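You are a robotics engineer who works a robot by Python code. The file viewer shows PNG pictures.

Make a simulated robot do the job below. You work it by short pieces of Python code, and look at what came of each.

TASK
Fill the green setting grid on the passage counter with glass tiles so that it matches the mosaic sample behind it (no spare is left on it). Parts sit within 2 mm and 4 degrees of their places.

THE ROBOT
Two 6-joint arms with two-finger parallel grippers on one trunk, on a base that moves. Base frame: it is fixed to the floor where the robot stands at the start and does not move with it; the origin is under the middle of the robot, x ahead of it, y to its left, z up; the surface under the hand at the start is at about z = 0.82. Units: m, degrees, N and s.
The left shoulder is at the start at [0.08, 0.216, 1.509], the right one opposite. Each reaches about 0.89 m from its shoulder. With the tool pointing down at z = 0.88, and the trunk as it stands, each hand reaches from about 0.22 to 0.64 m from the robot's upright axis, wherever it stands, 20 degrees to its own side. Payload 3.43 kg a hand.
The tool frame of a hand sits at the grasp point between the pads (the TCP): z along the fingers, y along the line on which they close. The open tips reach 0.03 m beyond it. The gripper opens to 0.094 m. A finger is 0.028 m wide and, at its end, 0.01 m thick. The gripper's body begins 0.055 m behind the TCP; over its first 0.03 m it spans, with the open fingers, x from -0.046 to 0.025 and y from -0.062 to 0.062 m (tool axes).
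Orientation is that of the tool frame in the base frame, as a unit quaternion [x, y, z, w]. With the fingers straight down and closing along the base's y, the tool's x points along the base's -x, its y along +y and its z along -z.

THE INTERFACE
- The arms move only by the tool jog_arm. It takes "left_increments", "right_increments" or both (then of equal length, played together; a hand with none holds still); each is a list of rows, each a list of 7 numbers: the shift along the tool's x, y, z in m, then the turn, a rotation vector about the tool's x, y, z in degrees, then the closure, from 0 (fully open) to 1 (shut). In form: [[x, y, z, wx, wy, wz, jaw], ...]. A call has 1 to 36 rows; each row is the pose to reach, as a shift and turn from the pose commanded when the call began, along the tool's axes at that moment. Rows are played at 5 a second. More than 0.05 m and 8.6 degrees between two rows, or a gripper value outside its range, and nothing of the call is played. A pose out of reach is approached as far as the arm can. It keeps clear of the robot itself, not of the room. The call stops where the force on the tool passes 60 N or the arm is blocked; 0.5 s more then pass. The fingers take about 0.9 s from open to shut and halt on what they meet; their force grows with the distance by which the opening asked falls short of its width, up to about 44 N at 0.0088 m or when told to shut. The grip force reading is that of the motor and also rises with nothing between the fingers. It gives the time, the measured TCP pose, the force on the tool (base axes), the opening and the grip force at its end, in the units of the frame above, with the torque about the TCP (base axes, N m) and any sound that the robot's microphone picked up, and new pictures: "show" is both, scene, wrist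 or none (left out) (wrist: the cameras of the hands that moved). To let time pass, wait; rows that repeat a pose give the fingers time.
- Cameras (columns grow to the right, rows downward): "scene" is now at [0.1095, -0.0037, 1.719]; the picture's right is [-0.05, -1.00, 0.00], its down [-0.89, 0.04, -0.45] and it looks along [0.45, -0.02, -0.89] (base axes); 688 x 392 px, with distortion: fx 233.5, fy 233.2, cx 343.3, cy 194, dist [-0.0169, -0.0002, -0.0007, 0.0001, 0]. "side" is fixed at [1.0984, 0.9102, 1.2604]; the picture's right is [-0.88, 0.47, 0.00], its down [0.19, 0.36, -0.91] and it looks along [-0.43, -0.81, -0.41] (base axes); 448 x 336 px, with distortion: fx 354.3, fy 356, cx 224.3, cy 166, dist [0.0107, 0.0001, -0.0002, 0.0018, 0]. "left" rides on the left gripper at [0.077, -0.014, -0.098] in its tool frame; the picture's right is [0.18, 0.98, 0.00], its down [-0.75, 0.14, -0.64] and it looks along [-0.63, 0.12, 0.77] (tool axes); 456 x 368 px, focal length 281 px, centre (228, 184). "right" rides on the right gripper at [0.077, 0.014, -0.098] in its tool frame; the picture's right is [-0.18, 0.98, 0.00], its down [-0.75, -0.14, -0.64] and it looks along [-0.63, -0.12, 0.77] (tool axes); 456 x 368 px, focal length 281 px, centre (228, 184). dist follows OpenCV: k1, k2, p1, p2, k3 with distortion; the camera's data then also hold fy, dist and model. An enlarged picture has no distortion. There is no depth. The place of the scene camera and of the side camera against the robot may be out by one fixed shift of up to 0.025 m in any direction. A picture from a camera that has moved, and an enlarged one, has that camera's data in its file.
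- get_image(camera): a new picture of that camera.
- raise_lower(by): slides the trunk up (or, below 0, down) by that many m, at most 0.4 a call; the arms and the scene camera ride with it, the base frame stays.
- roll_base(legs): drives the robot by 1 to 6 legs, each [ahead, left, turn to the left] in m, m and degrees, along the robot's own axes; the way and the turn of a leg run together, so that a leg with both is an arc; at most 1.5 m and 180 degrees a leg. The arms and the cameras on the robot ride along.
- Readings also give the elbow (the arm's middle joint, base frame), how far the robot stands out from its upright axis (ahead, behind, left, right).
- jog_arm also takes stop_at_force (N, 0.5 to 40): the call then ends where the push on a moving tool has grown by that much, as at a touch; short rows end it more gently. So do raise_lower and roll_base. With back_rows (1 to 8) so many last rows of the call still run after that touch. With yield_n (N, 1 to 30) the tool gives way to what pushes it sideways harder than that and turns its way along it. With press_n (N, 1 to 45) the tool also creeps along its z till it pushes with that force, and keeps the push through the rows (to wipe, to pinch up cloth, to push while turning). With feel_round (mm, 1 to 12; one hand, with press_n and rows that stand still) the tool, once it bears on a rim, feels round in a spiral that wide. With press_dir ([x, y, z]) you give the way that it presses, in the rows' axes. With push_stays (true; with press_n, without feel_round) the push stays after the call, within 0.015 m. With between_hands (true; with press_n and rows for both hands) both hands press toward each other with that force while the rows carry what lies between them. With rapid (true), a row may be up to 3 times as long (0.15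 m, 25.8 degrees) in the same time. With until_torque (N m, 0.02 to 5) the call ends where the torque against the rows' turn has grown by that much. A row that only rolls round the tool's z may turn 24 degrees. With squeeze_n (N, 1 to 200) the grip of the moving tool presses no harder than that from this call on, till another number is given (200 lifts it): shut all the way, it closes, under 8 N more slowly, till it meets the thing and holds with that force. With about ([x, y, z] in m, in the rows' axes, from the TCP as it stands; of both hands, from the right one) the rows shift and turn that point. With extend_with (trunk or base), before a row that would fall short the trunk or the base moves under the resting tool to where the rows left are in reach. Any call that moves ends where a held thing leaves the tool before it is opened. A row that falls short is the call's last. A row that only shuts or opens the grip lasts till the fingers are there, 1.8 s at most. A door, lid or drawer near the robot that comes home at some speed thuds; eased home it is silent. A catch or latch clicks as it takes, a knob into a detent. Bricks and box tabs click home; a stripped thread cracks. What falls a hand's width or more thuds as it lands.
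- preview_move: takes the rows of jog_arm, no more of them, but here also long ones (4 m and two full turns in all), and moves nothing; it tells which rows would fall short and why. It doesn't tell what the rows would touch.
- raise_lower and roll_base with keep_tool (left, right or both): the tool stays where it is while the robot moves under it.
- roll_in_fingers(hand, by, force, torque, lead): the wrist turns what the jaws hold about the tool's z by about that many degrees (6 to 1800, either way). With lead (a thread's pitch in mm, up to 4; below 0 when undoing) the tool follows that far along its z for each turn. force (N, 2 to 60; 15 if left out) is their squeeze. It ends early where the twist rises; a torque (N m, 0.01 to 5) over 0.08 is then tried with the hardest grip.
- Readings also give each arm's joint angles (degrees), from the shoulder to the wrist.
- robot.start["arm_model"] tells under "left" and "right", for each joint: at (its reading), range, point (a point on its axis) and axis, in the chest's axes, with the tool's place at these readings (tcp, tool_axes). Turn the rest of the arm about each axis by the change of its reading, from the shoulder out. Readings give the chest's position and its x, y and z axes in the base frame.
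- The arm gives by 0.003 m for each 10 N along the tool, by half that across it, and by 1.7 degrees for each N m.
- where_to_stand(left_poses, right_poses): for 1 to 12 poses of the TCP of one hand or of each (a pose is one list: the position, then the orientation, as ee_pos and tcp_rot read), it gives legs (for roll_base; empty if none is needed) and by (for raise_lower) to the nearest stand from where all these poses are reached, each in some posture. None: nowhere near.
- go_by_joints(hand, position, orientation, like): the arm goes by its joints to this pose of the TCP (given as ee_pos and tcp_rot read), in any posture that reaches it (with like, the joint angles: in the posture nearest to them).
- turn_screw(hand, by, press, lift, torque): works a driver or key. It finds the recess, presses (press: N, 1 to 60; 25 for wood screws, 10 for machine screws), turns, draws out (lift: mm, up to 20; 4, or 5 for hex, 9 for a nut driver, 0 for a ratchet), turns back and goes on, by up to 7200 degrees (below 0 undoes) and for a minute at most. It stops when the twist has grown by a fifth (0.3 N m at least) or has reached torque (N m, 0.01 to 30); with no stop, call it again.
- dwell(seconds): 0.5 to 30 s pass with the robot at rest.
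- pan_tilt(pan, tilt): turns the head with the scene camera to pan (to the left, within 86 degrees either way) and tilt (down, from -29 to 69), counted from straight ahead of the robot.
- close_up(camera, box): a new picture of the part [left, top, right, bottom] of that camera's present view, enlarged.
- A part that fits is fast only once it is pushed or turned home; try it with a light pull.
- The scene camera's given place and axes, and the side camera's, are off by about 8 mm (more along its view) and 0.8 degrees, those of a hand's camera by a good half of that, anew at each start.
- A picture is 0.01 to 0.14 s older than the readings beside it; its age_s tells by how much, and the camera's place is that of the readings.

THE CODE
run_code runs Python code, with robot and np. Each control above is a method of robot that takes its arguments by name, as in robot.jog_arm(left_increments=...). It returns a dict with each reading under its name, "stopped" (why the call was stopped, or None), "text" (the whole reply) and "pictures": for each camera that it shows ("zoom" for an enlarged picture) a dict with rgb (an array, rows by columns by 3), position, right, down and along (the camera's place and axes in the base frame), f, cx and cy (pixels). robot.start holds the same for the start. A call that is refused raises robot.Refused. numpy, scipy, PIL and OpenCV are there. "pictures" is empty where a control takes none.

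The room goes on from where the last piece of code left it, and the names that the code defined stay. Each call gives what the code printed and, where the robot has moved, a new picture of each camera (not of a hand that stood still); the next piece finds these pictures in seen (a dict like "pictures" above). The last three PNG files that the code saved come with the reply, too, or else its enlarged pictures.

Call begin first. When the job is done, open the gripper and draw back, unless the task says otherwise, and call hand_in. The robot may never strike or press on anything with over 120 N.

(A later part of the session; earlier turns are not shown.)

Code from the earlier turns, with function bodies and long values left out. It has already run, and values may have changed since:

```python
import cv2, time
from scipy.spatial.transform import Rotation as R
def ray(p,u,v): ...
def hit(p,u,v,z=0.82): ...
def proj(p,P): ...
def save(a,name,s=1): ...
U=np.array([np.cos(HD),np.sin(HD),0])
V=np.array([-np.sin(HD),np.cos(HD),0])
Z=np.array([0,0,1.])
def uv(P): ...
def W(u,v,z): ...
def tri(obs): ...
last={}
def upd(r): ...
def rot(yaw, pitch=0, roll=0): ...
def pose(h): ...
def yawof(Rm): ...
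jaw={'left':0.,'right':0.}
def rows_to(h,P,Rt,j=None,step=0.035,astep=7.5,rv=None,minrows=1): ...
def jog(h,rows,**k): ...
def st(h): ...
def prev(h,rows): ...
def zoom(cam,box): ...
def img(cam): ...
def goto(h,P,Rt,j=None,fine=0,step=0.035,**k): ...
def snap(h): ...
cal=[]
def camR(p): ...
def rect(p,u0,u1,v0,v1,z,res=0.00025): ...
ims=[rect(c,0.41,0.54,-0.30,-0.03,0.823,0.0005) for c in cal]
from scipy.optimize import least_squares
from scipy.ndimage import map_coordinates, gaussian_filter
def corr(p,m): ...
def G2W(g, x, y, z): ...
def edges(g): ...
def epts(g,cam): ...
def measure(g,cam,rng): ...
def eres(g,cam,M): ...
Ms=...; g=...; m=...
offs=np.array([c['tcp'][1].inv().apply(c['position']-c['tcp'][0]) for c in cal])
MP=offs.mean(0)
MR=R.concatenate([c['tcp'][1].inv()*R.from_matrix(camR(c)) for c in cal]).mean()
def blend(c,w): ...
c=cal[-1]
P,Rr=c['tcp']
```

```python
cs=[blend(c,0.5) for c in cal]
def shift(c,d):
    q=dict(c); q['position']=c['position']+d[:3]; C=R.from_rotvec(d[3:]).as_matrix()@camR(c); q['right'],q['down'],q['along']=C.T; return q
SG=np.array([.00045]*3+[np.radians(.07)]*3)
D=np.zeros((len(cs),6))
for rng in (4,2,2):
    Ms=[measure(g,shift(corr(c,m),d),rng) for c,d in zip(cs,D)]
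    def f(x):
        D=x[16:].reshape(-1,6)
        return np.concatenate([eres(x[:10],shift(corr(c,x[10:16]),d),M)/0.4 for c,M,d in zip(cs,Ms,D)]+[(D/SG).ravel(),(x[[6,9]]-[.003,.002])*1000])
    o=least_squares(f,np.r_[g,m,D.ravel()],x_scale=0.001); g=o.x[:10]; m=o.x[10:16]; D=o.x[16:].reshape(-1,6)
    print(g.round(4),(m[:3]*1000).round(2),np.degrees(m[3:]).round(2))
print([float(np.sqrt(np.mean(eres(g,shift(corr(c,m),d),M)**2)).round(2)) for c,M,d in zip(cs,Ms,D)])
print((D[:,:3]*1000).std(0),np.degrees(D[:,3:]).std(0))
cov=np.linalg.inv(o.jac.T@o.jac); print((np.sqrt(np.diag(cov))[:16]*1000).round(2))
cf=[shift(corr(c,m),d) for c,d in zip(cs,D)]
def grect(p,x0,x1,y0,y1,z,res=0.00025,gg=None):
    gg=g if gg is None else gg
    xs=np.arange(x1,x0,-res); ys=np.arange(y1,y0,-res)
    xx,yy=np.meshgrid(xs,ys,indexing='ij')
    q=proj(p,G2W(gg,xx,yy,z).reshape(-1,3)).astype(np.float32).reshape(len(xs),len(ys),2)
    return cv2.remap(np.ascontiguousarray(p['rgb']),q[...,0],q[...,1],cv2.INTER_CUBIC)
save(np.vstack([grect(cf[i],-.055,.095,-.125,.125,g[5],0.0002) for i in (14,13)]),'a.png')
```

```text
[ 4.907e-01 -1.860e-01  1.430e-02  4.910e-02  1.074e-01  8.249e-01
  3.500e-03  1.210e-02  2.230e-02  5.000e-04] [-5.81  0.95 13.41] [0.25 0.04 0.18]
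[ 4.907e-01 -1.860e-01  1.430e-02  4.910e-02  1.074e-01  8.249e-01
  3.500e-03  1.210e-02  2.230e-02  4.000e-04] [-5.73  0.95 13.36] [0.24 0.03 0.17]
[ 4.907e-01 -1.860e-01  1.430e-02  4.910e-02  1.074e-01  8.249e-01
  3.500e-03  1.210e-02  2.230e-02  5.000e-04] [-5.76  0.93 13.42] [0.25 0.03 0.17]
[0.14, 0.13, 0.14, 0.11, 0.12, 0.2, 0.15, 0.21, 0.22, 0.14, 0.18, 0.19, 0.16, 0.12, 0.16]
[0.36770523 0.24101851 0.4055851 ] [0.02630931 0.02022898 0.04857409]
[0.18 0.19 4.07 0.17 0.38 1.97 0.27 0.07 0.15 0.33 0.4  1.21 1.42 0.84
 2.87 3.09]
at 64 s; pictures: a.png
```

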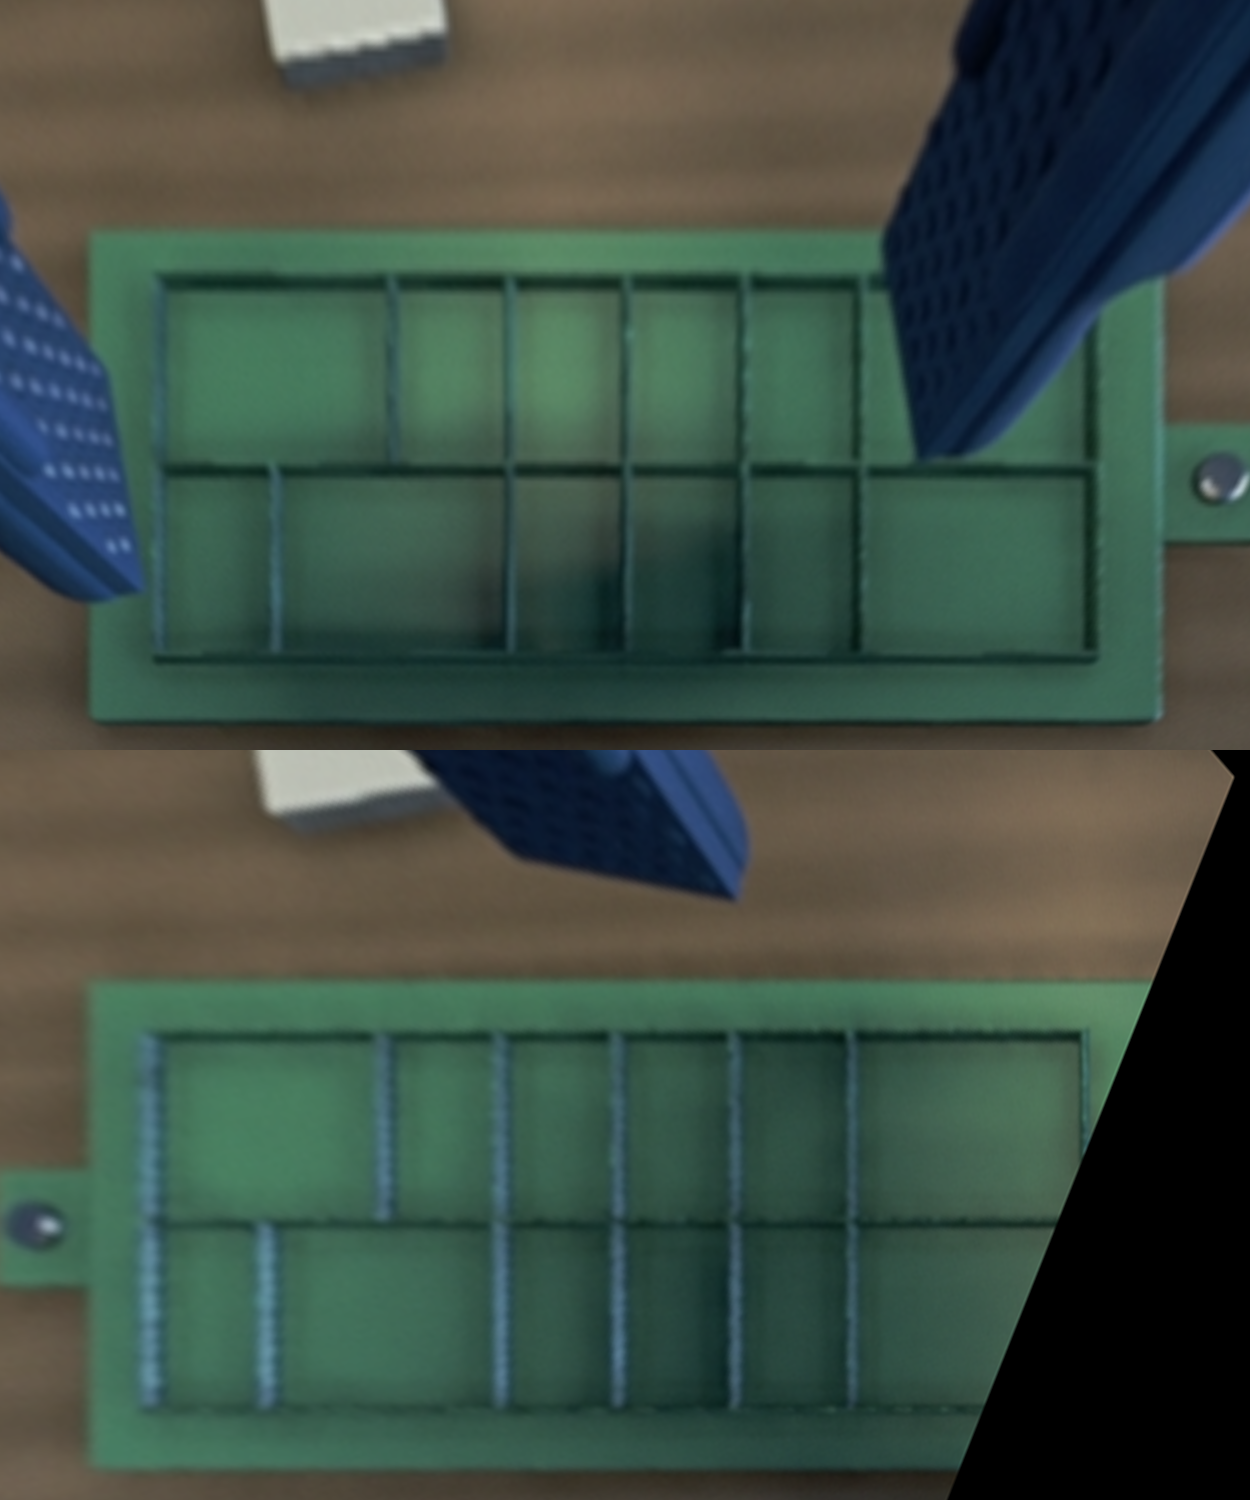

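```python
np.set_printoptions(suppress=True,linewidth=160)
MOUNT={'right':(MP,MR)}; MC={'right':m}
cmd={}; log=[]
def meas(h,p=None):
    P,Rr=pose(h)
    if p is not None and h in MOUNT:
        mp,mr=MOUNT[h]; R2=R.from_matrix(camR(p))*mr.inv(); Rb=Rr*R.from_rotvec(0.5*(Rr.inv()*R2).as_rotvec())
        return (P+np.array(p['position'])-Rb.apply(mp))/2,Rb
    return P,Rr
def reset(h,p=None):
    P,Rr=meas(h,p); cmd[h]=[P,Rr,1]
def jog(h,rows,**k):
    k.setdefault('show','wrist')
    r=upd(robot.jog_arm(**{h+'_increments':[[float(x) for x in q] for q in rows]},**k))
    jaw[h]=rows[-1][6]; p=r['pictures'].get(h)
    if r['stopped'] or 'short' in r['text']:
        print('STOPPED',r['stopped'],[l for l in r['text'].split('\n') if 'short' in l]); reset(h,p)
    else:
        P,Rr,n=cmd[h]; P=P+Rr.apply(rows[-1][:3]); Rr=Rr*R.from_rotvec(np.radians(rows[-1][3:6]))
        Pm,Rm=meas(h,p); e=Pm-P; er=(Rm*Rr.inv()).as_rotvec(); log.append((h,uv(e)*1000,np.degrees(uv(er))))
        if np.linalg.norm(e)>0.004: print('off by',(uv(e)*1000).round(1))
        if np.linalg.norm(last[h+'_force'])<3:
            n=min(n+1,6); P=P+e/n; Rr=R.from_rotvec(er/n)*Rr
        cmd[h]=[P,Rr,n]
    for l in r['text'].split('\n'):
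        if 'sound' in l or 'heard' in l: print(l)
    return r
def rows_to(h,P,Rt,j=None,step=0.035,astep=7.5,rv=None,minrows=1):
    p,r,_=cmd[h]
    d=r.inv().apply(np.asarray(P)-p)
    if rv is None: rv=np.degrees((r.inv()*Rt).as_rotvec()) if Rt is not None else np.zeros(3)
    n=int(max(minrows,np.ceil(np.linalg.norm(d)/step),np.ceil(np.linalg.norm(rv)/astep)))
    j=jaw[h] if j is None else j
    return [list(d*(i+1)/n)+list(np.asarray(rv)*(i+1)/n)+[j] for i in range(n)]
def goto(h,P,Rt=None,j=None,step=0.035,rv=None,minrows=1,hold=1,**k):
    rows=rows_to(h,P,Rt,j,step=step,rv=rv,minrows=minrows); rows=rows+[rows[-1]]*min(hold,36-len(rows))
    return jog(h,rows,**k)
def st(h):
    p,r,_=cmd[h]; z=r.as_matrix()[:,2]
    print(h,'cmd',uv(p).round(4),'yaw %.1f'%yawof(r),'tilt',np.degrees([z@U,z@V]).round(1),'meas-cmd',(uv(pose(h)[0]-p)*1000).round(1),'w',last[h+'_width'],'gf',last[h+'_gripper_force'],'F',last[h+'_force'],'J',[x for i,x in enumerate(last[h+'_joint angles']) if i!=2])
def prep(h,p):
    p['tcp']=pose(h); p['hand']=h; return p
reset('right',cal[-1]); reset('left')
fo=[prep('right',zoom('right',b)) for b in ([100,120,176,181],[315,85,391,146])]
goto('right',W(0.40,-0.14,0.92),rot(0),j=1.0); st('right')
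goto('right',W(0.40,-0.14,0.88),rot(0)); st('right')
goto('right',W(0.40,-0.14,0.862),rot(0)); st('right')
fc=prep('right',zoom('right',[190,95,290,176]))
save(np.hstack([fo[0]['rgb'],fo[1]['rgb']]),'a.png',2); save(fc['rgb'],'b.png',2)
for l in log: print(l[1].round(1),l[2].round(2))
```

```text
right cmd [ 0.4016 -0.1398  0.92  ] yaw -0.0 tilt [0.2 0.1] meas-cmd [ 1.4  0.6 -0.8] w 0.0 gf 22.2 F [0.6, 0.3, 0.1] J [-13.0, -4.3, 97.6, 0.0, -92.9, 13.3]
right cmd [ 0.3995 -0.1401  0.8806] yaw 0.0 tilt [ 0.1 -0. ] meas-cmd [-0.7 -0.4  1.7] w 0.0 gf 33.8 F [0.3, -0.5, 1.3] J [-13.1, -4.0, 90.2, -0.1, -85.9, 13.3]
right cmd [ 0.4002 -0.1404  0.8621] yaw -0.0 tilt [-0.1 -0. ] meas-cmd [ 0.1 -1.6  0.4] w 0.0 gf 33.9 F [-0.9, -0.5, -0.4] J [-12.9, -2.9, 85.6, 0.0, -82.9, 13.1]
[3.3 0.4 0.1] [ 0.14 -0.33 -0.09]
[-1.6 -0.3  1.7] [-0.05 -0.35  0.  ]
[ 0.9 -1.7  0.4] [-0.01  0.24 -0.04]
at 67 s; pictures: scene, right, side, a.png, b.png
```

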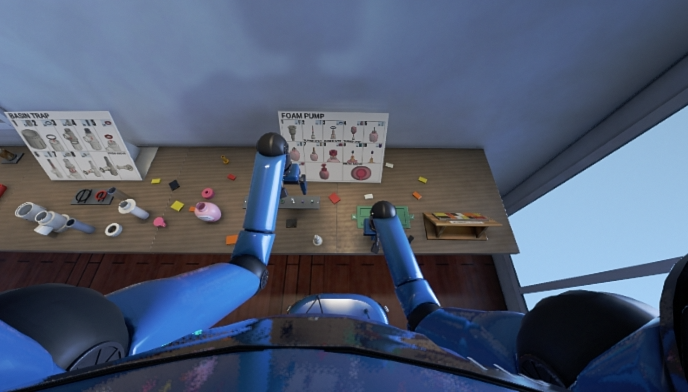

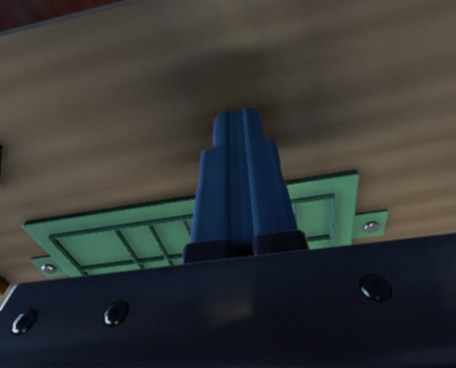

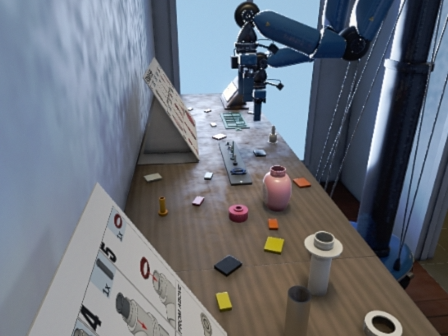

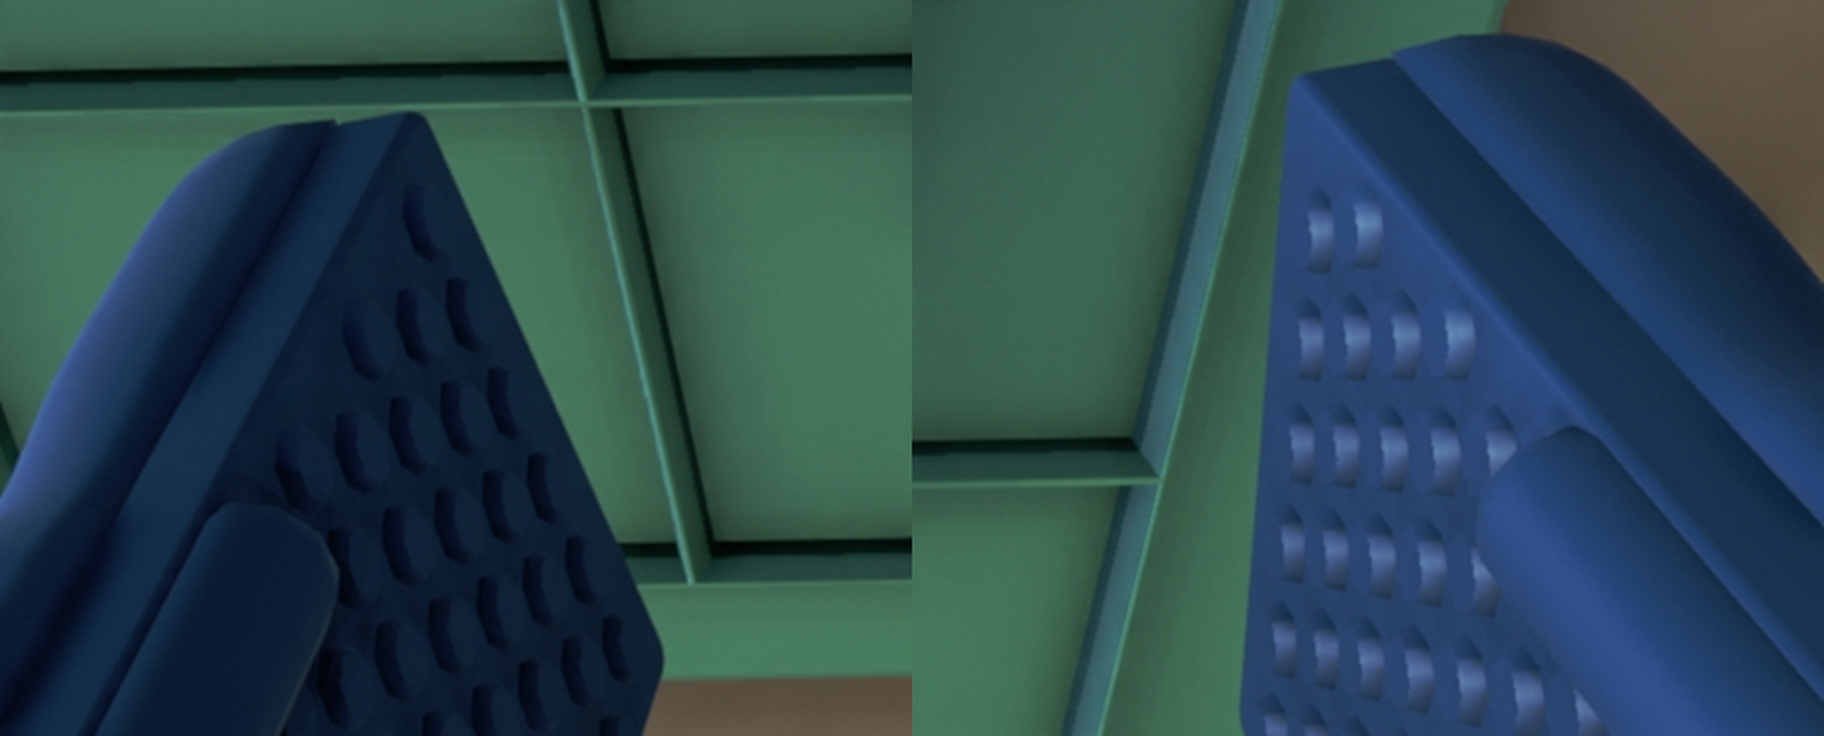

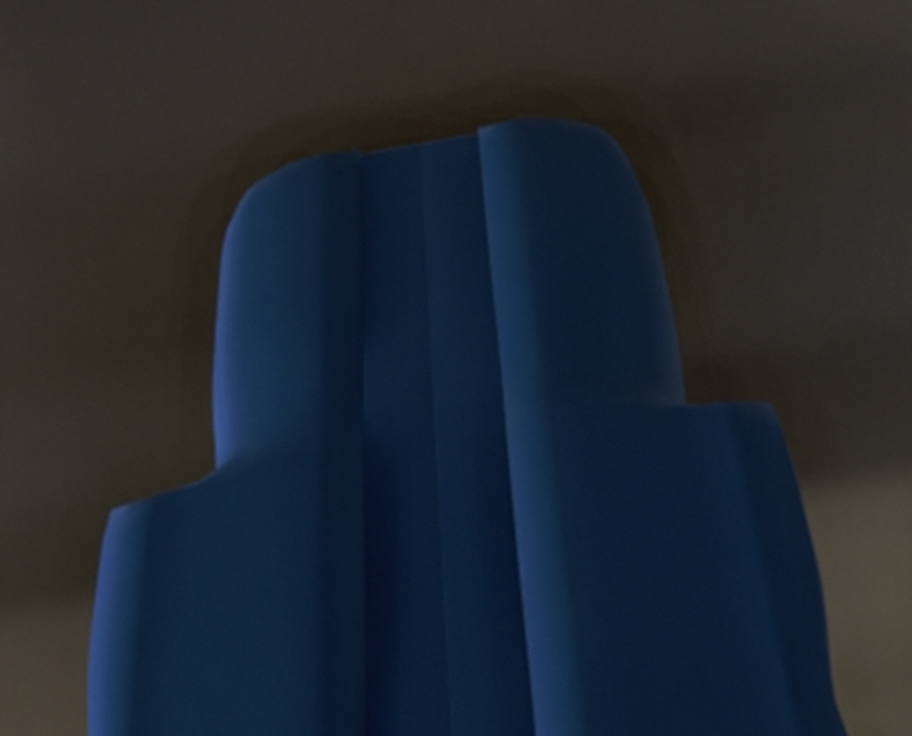

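```python
def rel(h,d,j=None,n=1,hold=2,rv=(0,0,0),**k):
    # d in counter frame (u,v,z)
    P,Rr,_=cmd[h]; t=Rr.inv().apply(W(*d)); j=jaw[h] if j is None else j
    rows=[list(t*(i+1)/n)+list(np.array(rv)*(i+1)/n)+[j] for i in range(n)]; rows+= [rows[-1]]*hold
    return jog(h,rows,**k)
for i in range(18):
    r=rel('right',(0,0,-0.001),hold=4); Pm,_=meas('right',r['pictures']['right'])
    print(round(cmd['right'][0][2],4),uv(Pm).round(4),last['right_force'],last['right_torque'])
    if last['right_force'][2]>6: break
print(r['text'])
```

```text
0.8609 [ 0.4003 -0.1406  0.86  ] [-0.4, 0.2, 0.3] [-0.02, 0.02, 0.03]
0.8598 [ 0.4001 -0.1413  0.8595] [0.3, -0.2, -0.2] [0.0, 0.02, -0.02]
0.8591 [ 0.3989 -0.1415  0.8605] [0.3, 0.6, 0.1] [-0.01, 0.01, 0.01]
0.858 [ 0.4003 -0.1417  0.8578] [0.3, -0.6, -0.5] [-0.04, 0.02, -0.01]
0.8571 [ 0.4002 -0.1424  0.8574] [-0.7, 0.8, -0.4] [0.0, 0.01, 0.0]
0.8561 [ 0.4005 -0.1419  0.8558] [0.5, 0.4, -0.4] [0.03, -0.02, -0.01]
0.8552 [ 0.3999 -0.1426  0.8559] [-0.4, -0.3, -0.1] [-0.02, 0.0, 0.01]
0.8543 [ 0.3999 -0.1412  0.8547] [-0.2, 0.2, 0.0] [0.0, 0.0, 0.05]
0.8535 [ 0.3998 -0.1412  0.8547] [0.5, -0.5, 0.8] [0.01, 0.03, 0.0]
0.8524 [ 0.4003 -0.1422  0.8519] [-0.7, -0.7, -0.2] [-0.04, 0.01, 0.0]
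0.8515 [ 0.4002 -0.1422  0.8519] [-0.2, -0.2, 0.3] [0.04, 0.0, 0.01]
0.8506 [ 0.4    -0.1416  0.851 ] [-1.0, 0.3, 0.0] [0.0, -0.03, 0.0]
0.8496 [ 0.4006 -0.1418  0.8504] [-0.7, -0.1, 3.4] [-0.03, -0.04, -0.03]
0.8486 [ 0.4006 -0.1418  0.8504] [-1.0, -0.1, 3.9] [-0.01, -0.06, -0.01]
0.8476 [ 0.4005 -0.1418  0.8504] [-1.0, -0.1, 8.2] [-0.02, -0.01, 0.03]
time: 83.3
left_ee_pos: [0.5301, -0.0367, 1.0349]
left_tcp_rot: [0.19, 0.982, 0.0, 0.001]
left_force: [-0.6, -0.9, -0.1]
left_mean force: [-0.18, 0.23, -0.23]
left_torque: [0.01, 0.01, -0.01]
left_width: 0.0938
left_gripper_force: 0.1
left_joint angles: [-6.9, 13.1, 0.0, 97.3, 0.0, -110.4, 6.9]
left_elbow: [0.2578, 0.1144, 1.1608]
right_ee_pos: [0.317, -0.2824, 0.8504]
right_tcp_rot: [0.191, 0.982, 0.001, 0.0]
right_force: [-1.0, -0.1, 8.2]
right_mean force: [-0.8, -0.93, 8.07]
right_torque: [-0.02, -0.01, 0.03]
right_width: 0.0
right_gripper_force: 34.3
right_joint angles: [-12.7, -2.5, 0.0, 82.8, 0.0, -80.3, 12.9]
right_elbow: [0.0182, -0.2324, 1.1445]
right joints allow a turn about the tool's z of: [160.0, -180.0]
trunk travel left (down, up): [-0.84, 0.0]
robot x, y, heading: [0.002, 0.001, -21.7]
stands out: [0.551, 0.376, 0.362, 0.361]
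chest position: [-0.0001, 0.0003, 1.5086]
chest axes: [[0.9278, -0.373, 0.0005], [0.373, 0.9278, -0.0001], [-0.0004, 0.0002, 1.0]]
head pan, tilt: [0.0, 62.0]
at 83 s; pictures: scene, right, side
```

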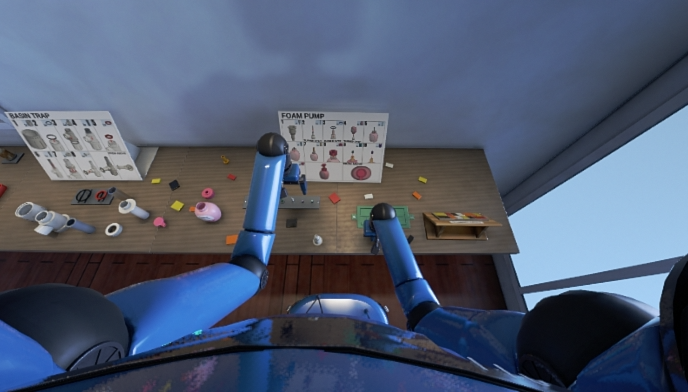

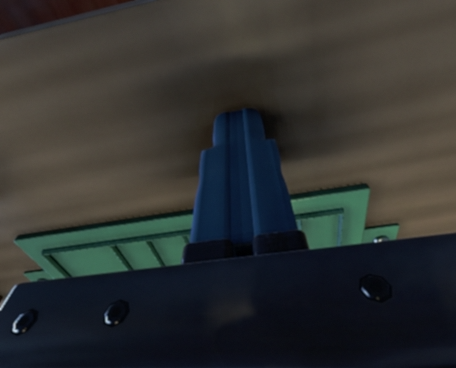

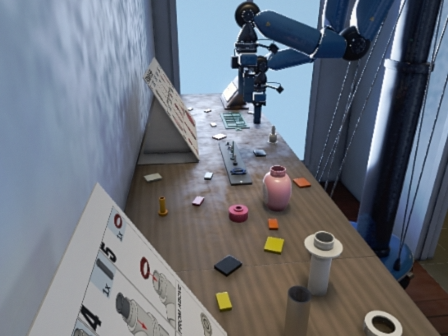

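```python
def F(h): return np.array(last.get(h+'_mean force',last[h+'_force']))
def upd(r):
    if 'time' in r:
        for h in ('left','right'): last.pop(h+'_mean force',None)
    for k,v in r.items():
        if k not in('pictures','text'): last[k]=v
    return r
def touch(h,step=0.0007,n=20,fmax=4,verbose=True):
    out=[]
    for i in range(n):
        r=rel(h,(0,0,-step),hold=4); Pm,_=meas(h,r['pictures'][h])
        out.append((cmd[h][0][2],Pm[2],F(h)[2]))
        if F(h)[2]>fmax: break
    if verbose: print(np.array(out[-6:]).round(4).tolist())
    return out
h='right'
rel(h,(0,0,0.025))
goto(h,G2W(g,-0.0187,-0.070,0.875),rot(0.8)); goto(h,G2W(g,-0.0187,-0.070,0.859)); st(h)
touch(h); t1=snap(h)
rel(h,(0,0,0.015)); goto(h,G2W(g,0,0,0.87),rot(0.8)); goto(h,G2W(g,0,0,0.863)); st(h)
touch(h); t2=snap(h)
rel(h,(0,0,0.03))
save(np.hstack([t1['rgb'],t2['rgb']]),'a.png',1.5)
```

```text
right cmd [ 0.473  -0.2562  0.8586] yaw 0.9 tilt [ 0.1 -0.1] meas-cmd [-0.   0.7 -2.2] w 0.0 gf 34.3 F [0.2, -0.2, -0.2] J [6.0, 8.0, 71.9, -0.2, -79.7, -6.9]
[[0.8563, 0.8568, 0.11], [0.8556, 0.8556, 0.38], [0.8549, 0.8556, 3.12], [0.8542, 0.8556, 3.34], [0.8535, 0.8556, 3.53], [0.8528, 0.8555, 5.41]]
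right cmd [ 0.4908 -0.1861  0.863 ] yaw 0.8 tilt [-0.1  0.1] meas-cmd [0.8 0.1 0.3] w 0.0 gf 33.8 F [0.1, 0.9, 0.5] J [-3.8, 11.0, 69.0, 0.2, -80.3, 3.3]
[[0.8602, 0.8608, -0.05], [0.8596, 0.86, 0.36], [0.8589, 0.86, 2.96], [0.8582, 0.86, 3.18], [0.8575, 0.86, 3.28], [0.8568, 0.86, 5.34]]
at 108 s; pictures: scene, right, side, a.png
```

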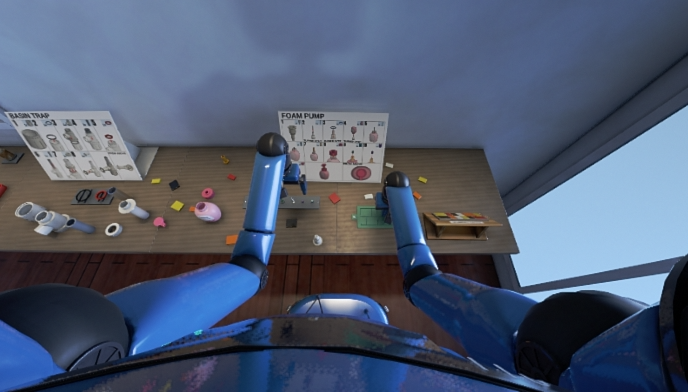

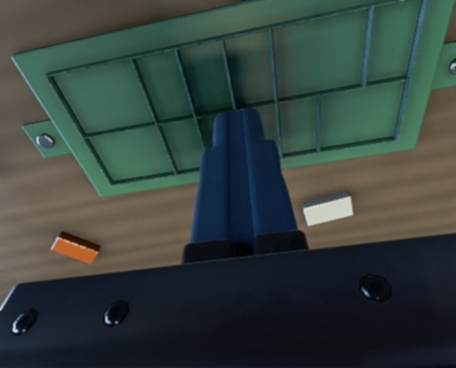

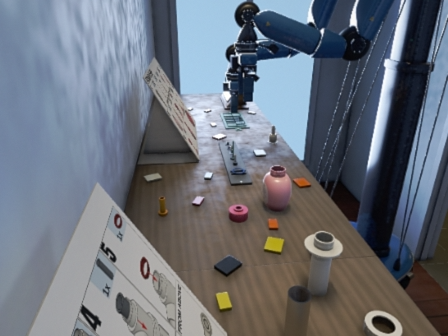

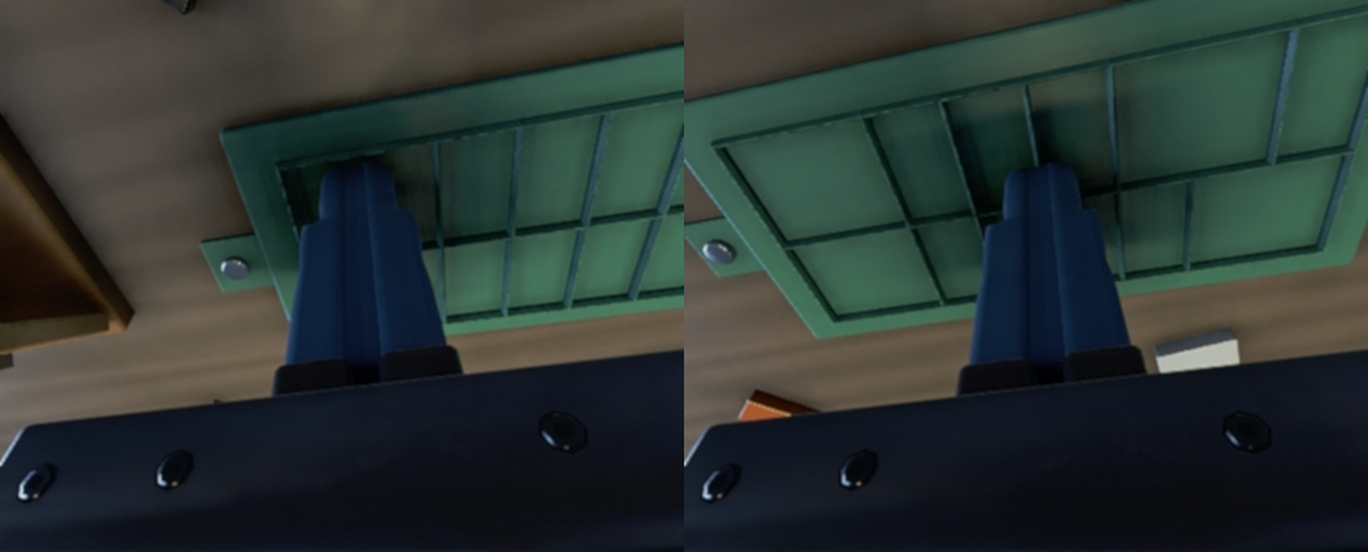

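```python
def cam(p):
    h=p['hand']; P,Rr=p['tcp']; mp,mr=MOUNT[h]
    q=dict(p); R2=Rr*mr; R1=R.from_matrix(camR(p))
    q['position']=(np.array(p['position'])+P+Rr.apply(mp))/2
    q['right'],q['down'],q['along']=(R1*R.from_rotvec(0.5*(R1.inv()*R2).as_rotvec())).as_matrix().T
    return corr(q,MC[h])
def zoomat(h,P,half=0.035,full=None):
    full=full or snap(h); c=cam(full); q=proj(c,P)[0]; dist=(P-c['position'])@c['along']
    w=max(38,half*281/dist); hh=w*368/456
    x0=np.clip(q[0]-w,0,456-2*w); y0=np.clip(q[1]-hh,0,368-2*hh)
    return prep(h,zoom(h,[x0,y0,x0+2*w,y0+2*hh]))
T={'wN1':(0.572,-0.115),'rW':(0.565,0.02),'oN1':(0.585,-0.335),'kN1':(0.395,-0.285),'yN1':(0.665,-0.372),'wN2':(0.745,-0.232)}
c14=cf[14]; print(uv(hit(c14,273,212,0.828)), uv(hit(cf[1],56,144,0.828)), uv(hit(cf[2],310,227,0.828)), uv(hit(cf[5],82,110,0.828)),uv(hit(cf[1],186,227,0.828)),uv(hit(cf[1],52,194,0.828)))
goto(h,W(0.56,-0.12,0.90),rot(0),j=0.0,hold=4); st(h)
v1=snap(h); z1=zoomat(h,W(0.578,-0.12,0.826),full=v1)
goto(h,W(0.56,-0.10,0.90),rot(-70)); st(h)
v2=snap(h); z2=zoomat(h,W(0.578,-0.12,0.826),full=v2)
save(np.hstack([z1['rgb'],z2['rgb']]),'a.png',2)
```

```text
[ 0.58236379 -0.13046726  0.828     ] [ 0.59108598 -0.33963064  0.828     ] [0.56979035 0.0153781  0.828     ] [ 0.39558675 -0.28435759  0.828     ] [ 0.74754523 -0.23400103  0.828     ] [ 0.66788742 -0.37773933  0.828     ]
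off by [ 4.2  2.4 -0.1]
right cmd [ 0.5607 -0.1196  0.9   ] yaw 0.0 tilt [-0. -0.] meas-cmd [3.8 1.9 0.2] w 0.0941 gf 0.0 F [-0.4, -0.4, 1.4] J [-11.2, 24.9, 55.4, -0.1, -80.4, 11.3]
right cmd [ 0.56   -0.0999  0.9   ] yaw -70.0 tilt [ 0.1 -0. ] meas-cmd [-0.9  0.9 -0.5] w 0.0941 gf 0.0 F [0.1, -0.5, -0.7] J [-13.3, 24.6, 55.9, -0.1, -80.3, 83.6]
at 112 s; pictures: scene, right, side, a.png
```

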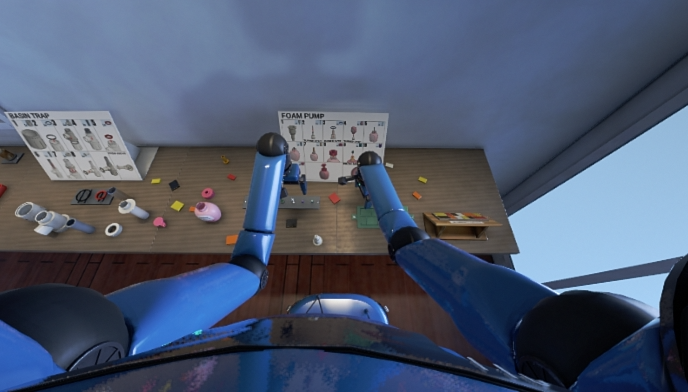

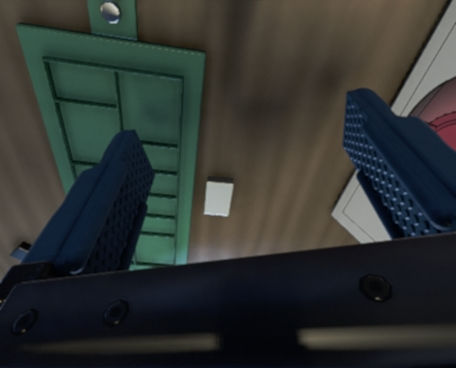

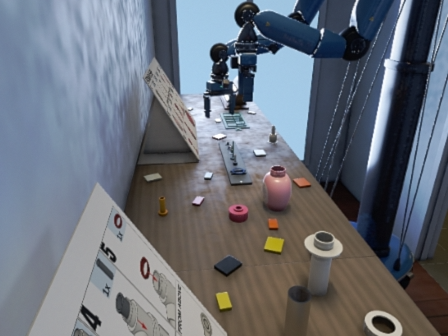

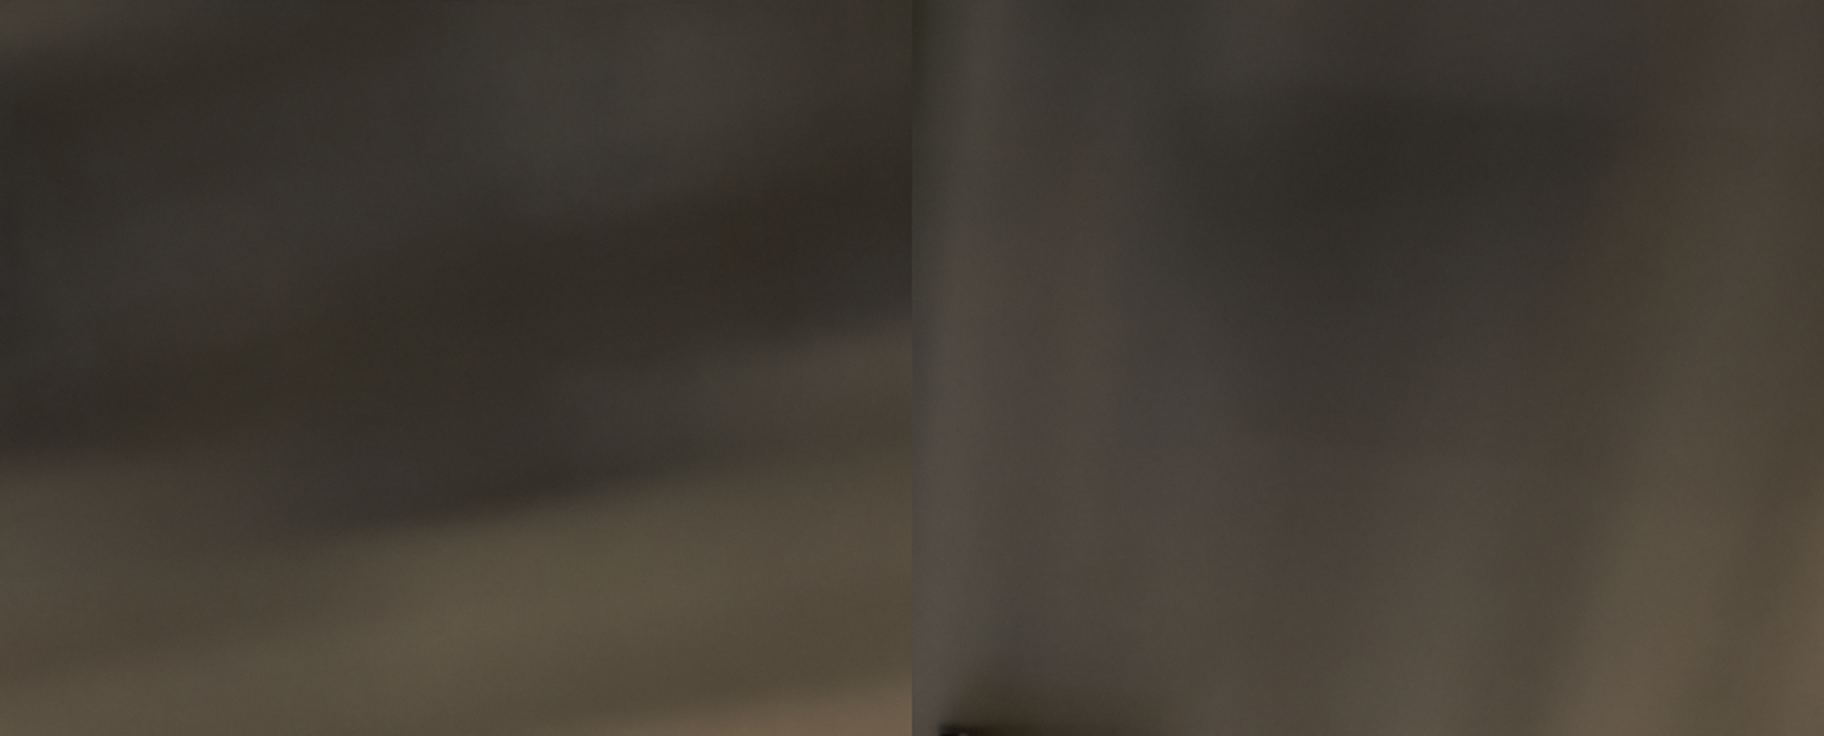

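```python
print(uv(hit(cam(v2),218,198,0.828)), proj(cam(v2),W(0.578,-0.12,0.826)), proj(cam(v1),W(0.578,-0.12,0.826)))
print(uv(cam(v2)['position']),uv(v2['position']),uv(v2['tcp'][0]),z2['f'],z2['cx'],z2['cy'])
print(uv(hit(cam(v2),205,54,0.825)),uv(G2W(g,g[3],g[4],0.825)))
save(np.hstack([v1['rgb'],v2['rgb']]),'a.png',2)
```

```text
[ 0.55937673 -0.17949195  0.828     ] [[259.07706199 132.78596056]] [[237.96915556 120.6631254 ]]
[ 0.54211492 -0.03294181  0.98794727] [ 0.54690963 -0.0234632   0.9979    ] [ 0.55903966 -0.0990533   0.8995    ] 1189.5 99.0 401.8
[ 0.53791013 -0.07788789  0.825     ] [ 0.53823498 -0.07789886  0.825     ]
at 112 s; pictures: a.png
```

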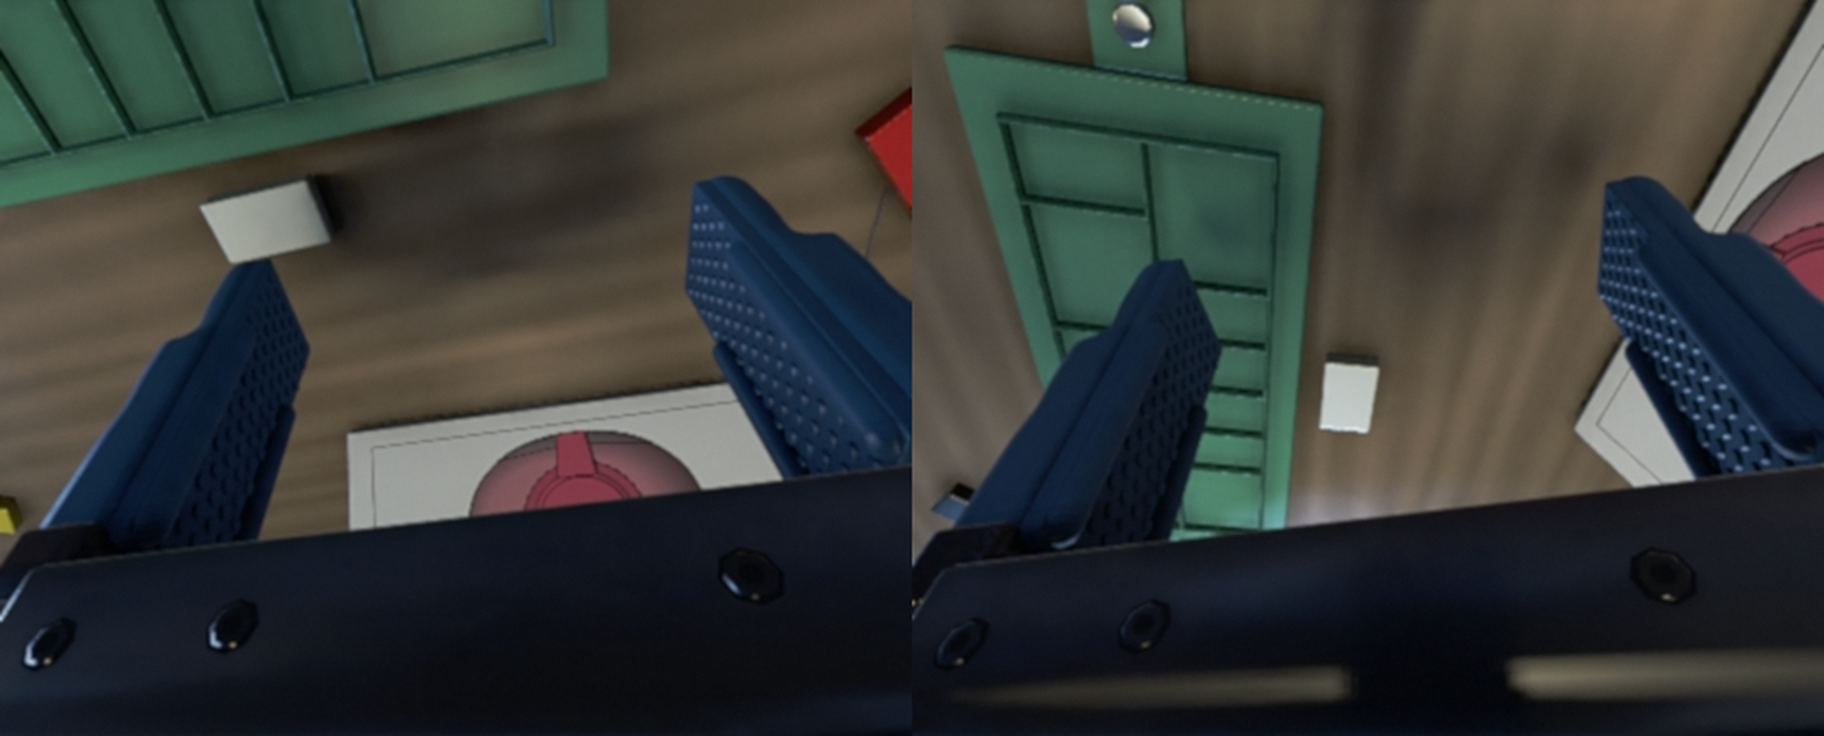

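```python
print(uv(hit(cam(v1),133,110,0.828)))
z2=zoomat(h,W(0.559,-0.179,0.826),full=v2)
goto(h,W(0.50,-0.20,1.0),rot(-20)); goto(h,W(0.42,-0.42,1.06),rot(0)); st(h)
a1=zoom('scene',[290,140,450,255]); a2=zoom('scene',[140,140,330,255])
save(a1['rgb'],'a.png',2); save(a2['rgb'],'b.png',2); save(z2['rgb'],'c.png',2)
```

```text
[ 0.55836109 -0.18152309  0.828     ]
STOPPED None ['right hand out of reach, approached as far as the arm can: row 7 (row 7: joint 5 at its end (1 is at the shoulder); short by 0.012 m and 1.0 degrees)']
right cmd [ 0.423  -0.4129  1.054 ] yaw -1.0 tilt [ 0.1 -0.3] meas-cmd [-0.2  0.4 -0.1] w 0.0941 gf 0.0 F [0.1, 0.5, -0.4] J [30.0, 8.6, 106.9, -0.2, -115.3, -28.9]
at 116 s; pictures: scene, right, side, a.png, b.png, c.png
```

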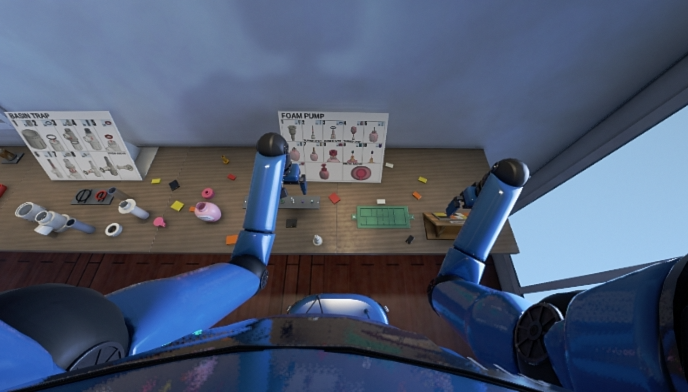

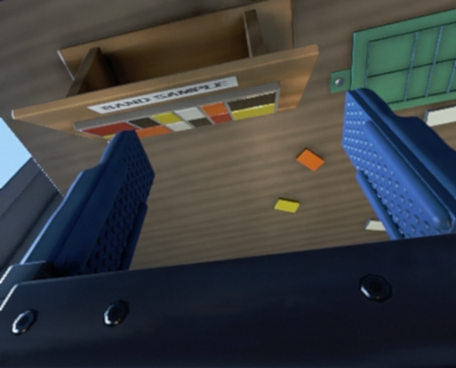

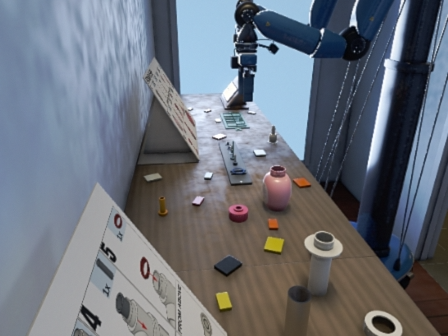

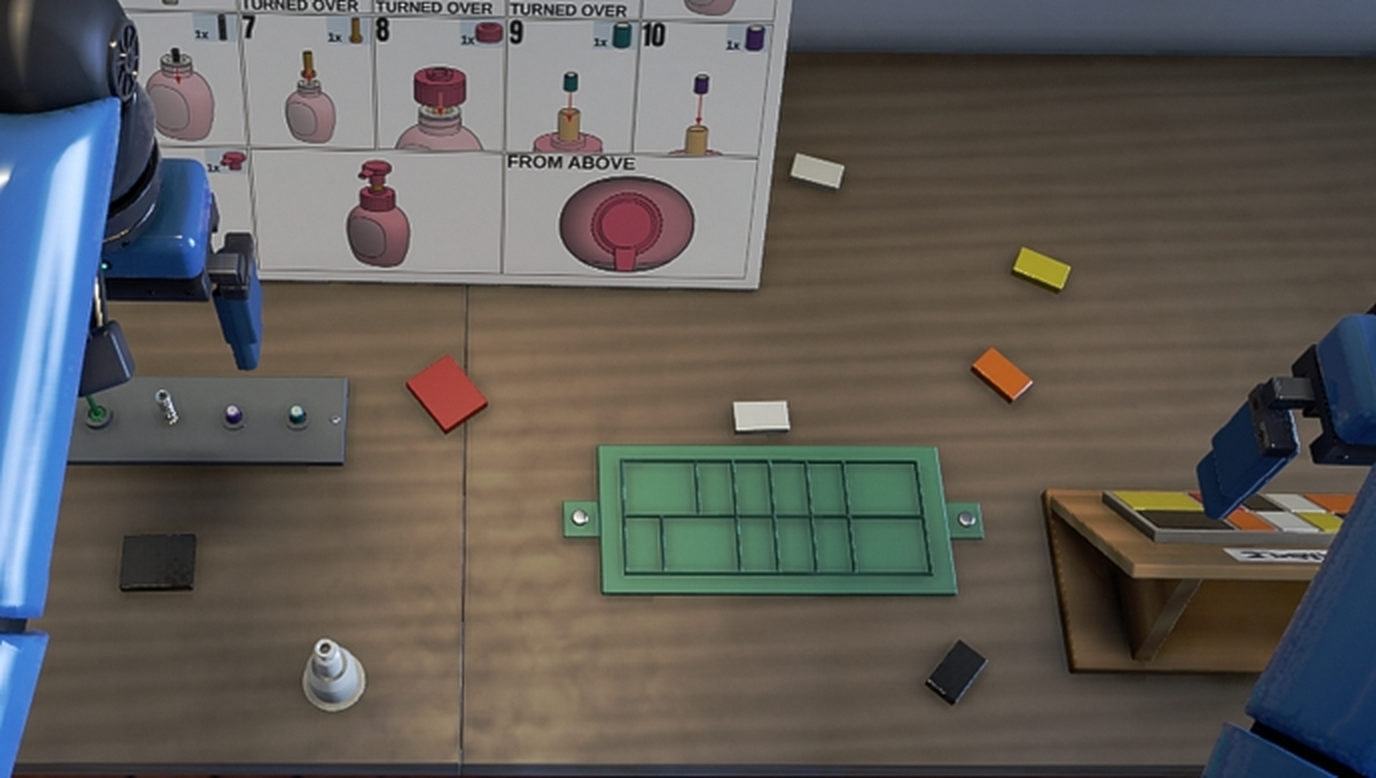

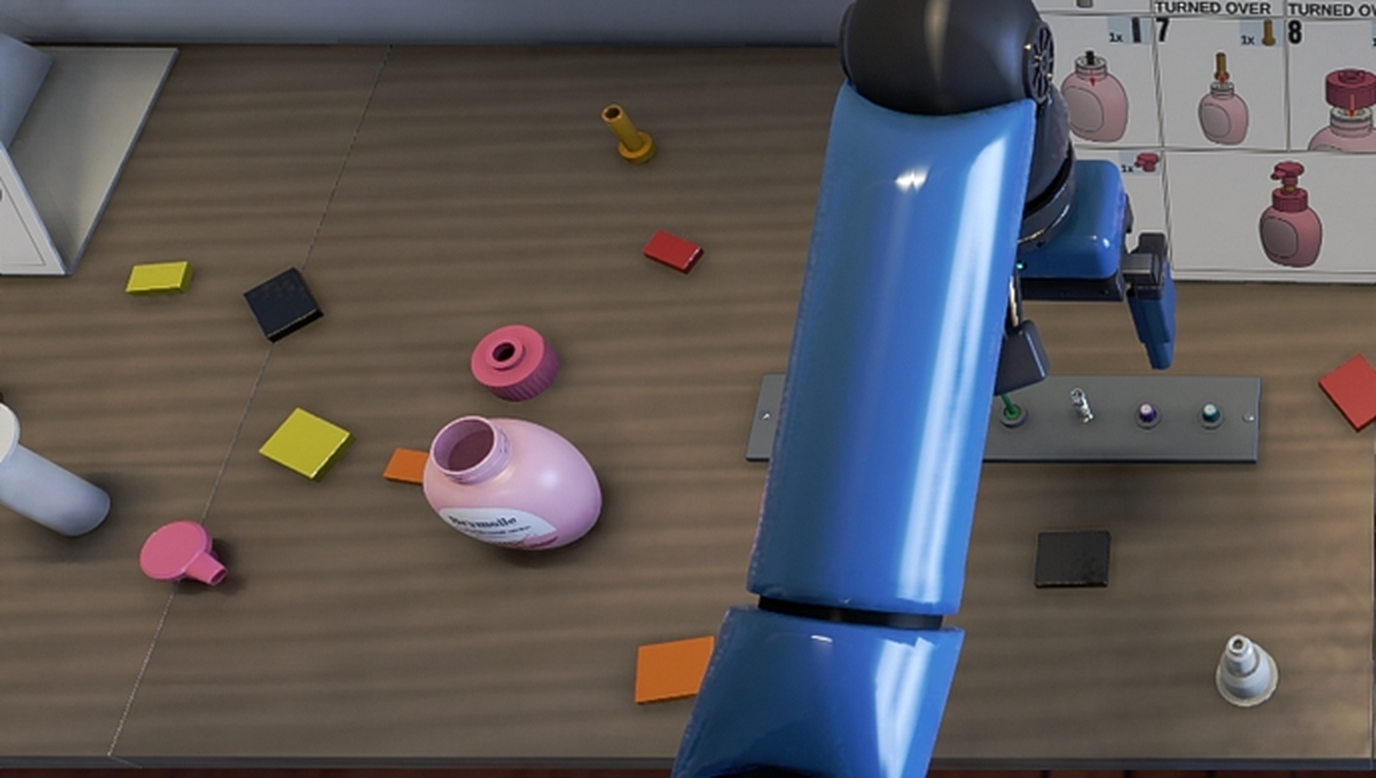

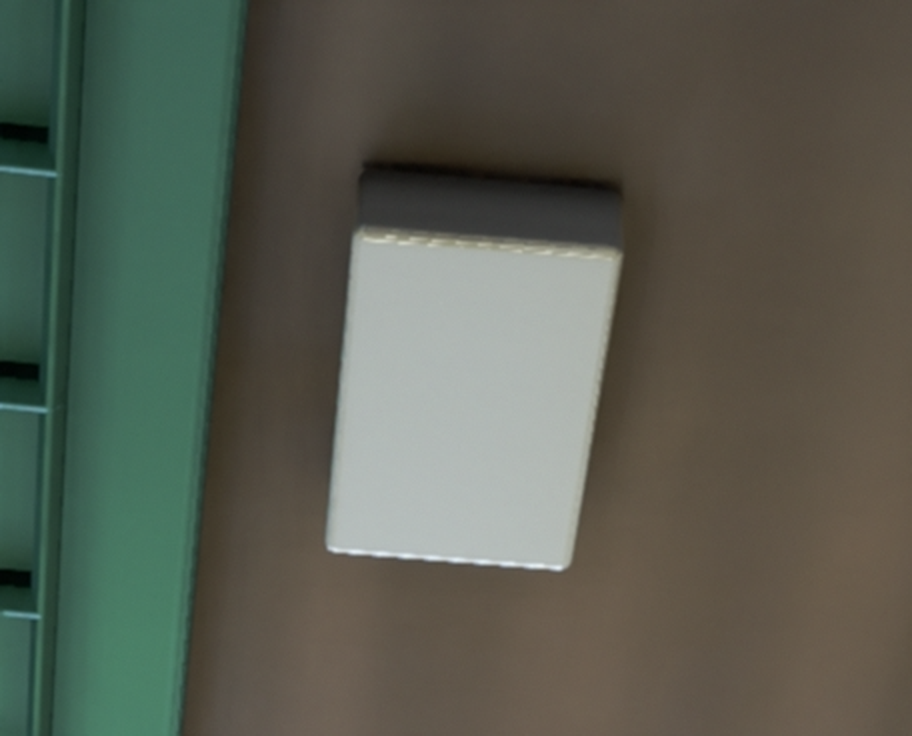

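```python
ZC=0.820
def boxc(b):
    # b: u,v,yaw(of L axis from +u, rad),L,W,t ; returns top4,bot4
    c,s=np.cos(b[2]),np.sin(b[2]); pts=[]
    for sx,sy in ((1,1),(-1,1),(-1,-1),(1,-1)):
        x,y=sx*b[3]/2,sy*b[4]/2; pts.append(W(b[0]+c*x-s*y,b[1]+s*x+c*y,0))
    pts=np.array(pts); return pts+(ZC+b[5])*Z,pts+ZC*Z
c=cam(z2)
top=np.array([(353,231),(325,552),(572,572),(625,249)])/2; bot=np.array([(361,166),(621,185)])/2
def f(b):
    t,bb=boxc(b); return np.r_[(proj(c,t)-top).ravel(),(proj(c,bb[[0,3]])-bot).ravel()]
o=least_squares(f,[0.559,-0.18,np.pi/2,0.034,0.02,0.008],x_scale=0.001); print(o.x,np.degrees(o.x[2]),o.fun.round(1))
```

```text
[ 0.55982671 -0.18143016  1.62064736  0.03401647  0.01991088  0.00765306] 92.85625377036196 [ 0.4 -1.   0.8  0.5 -0.1 -0.5 -0.4  1.1 -1.  -0.8  0.4  0.7]
at 116 s; pictures: none, as the robot has not moved
```

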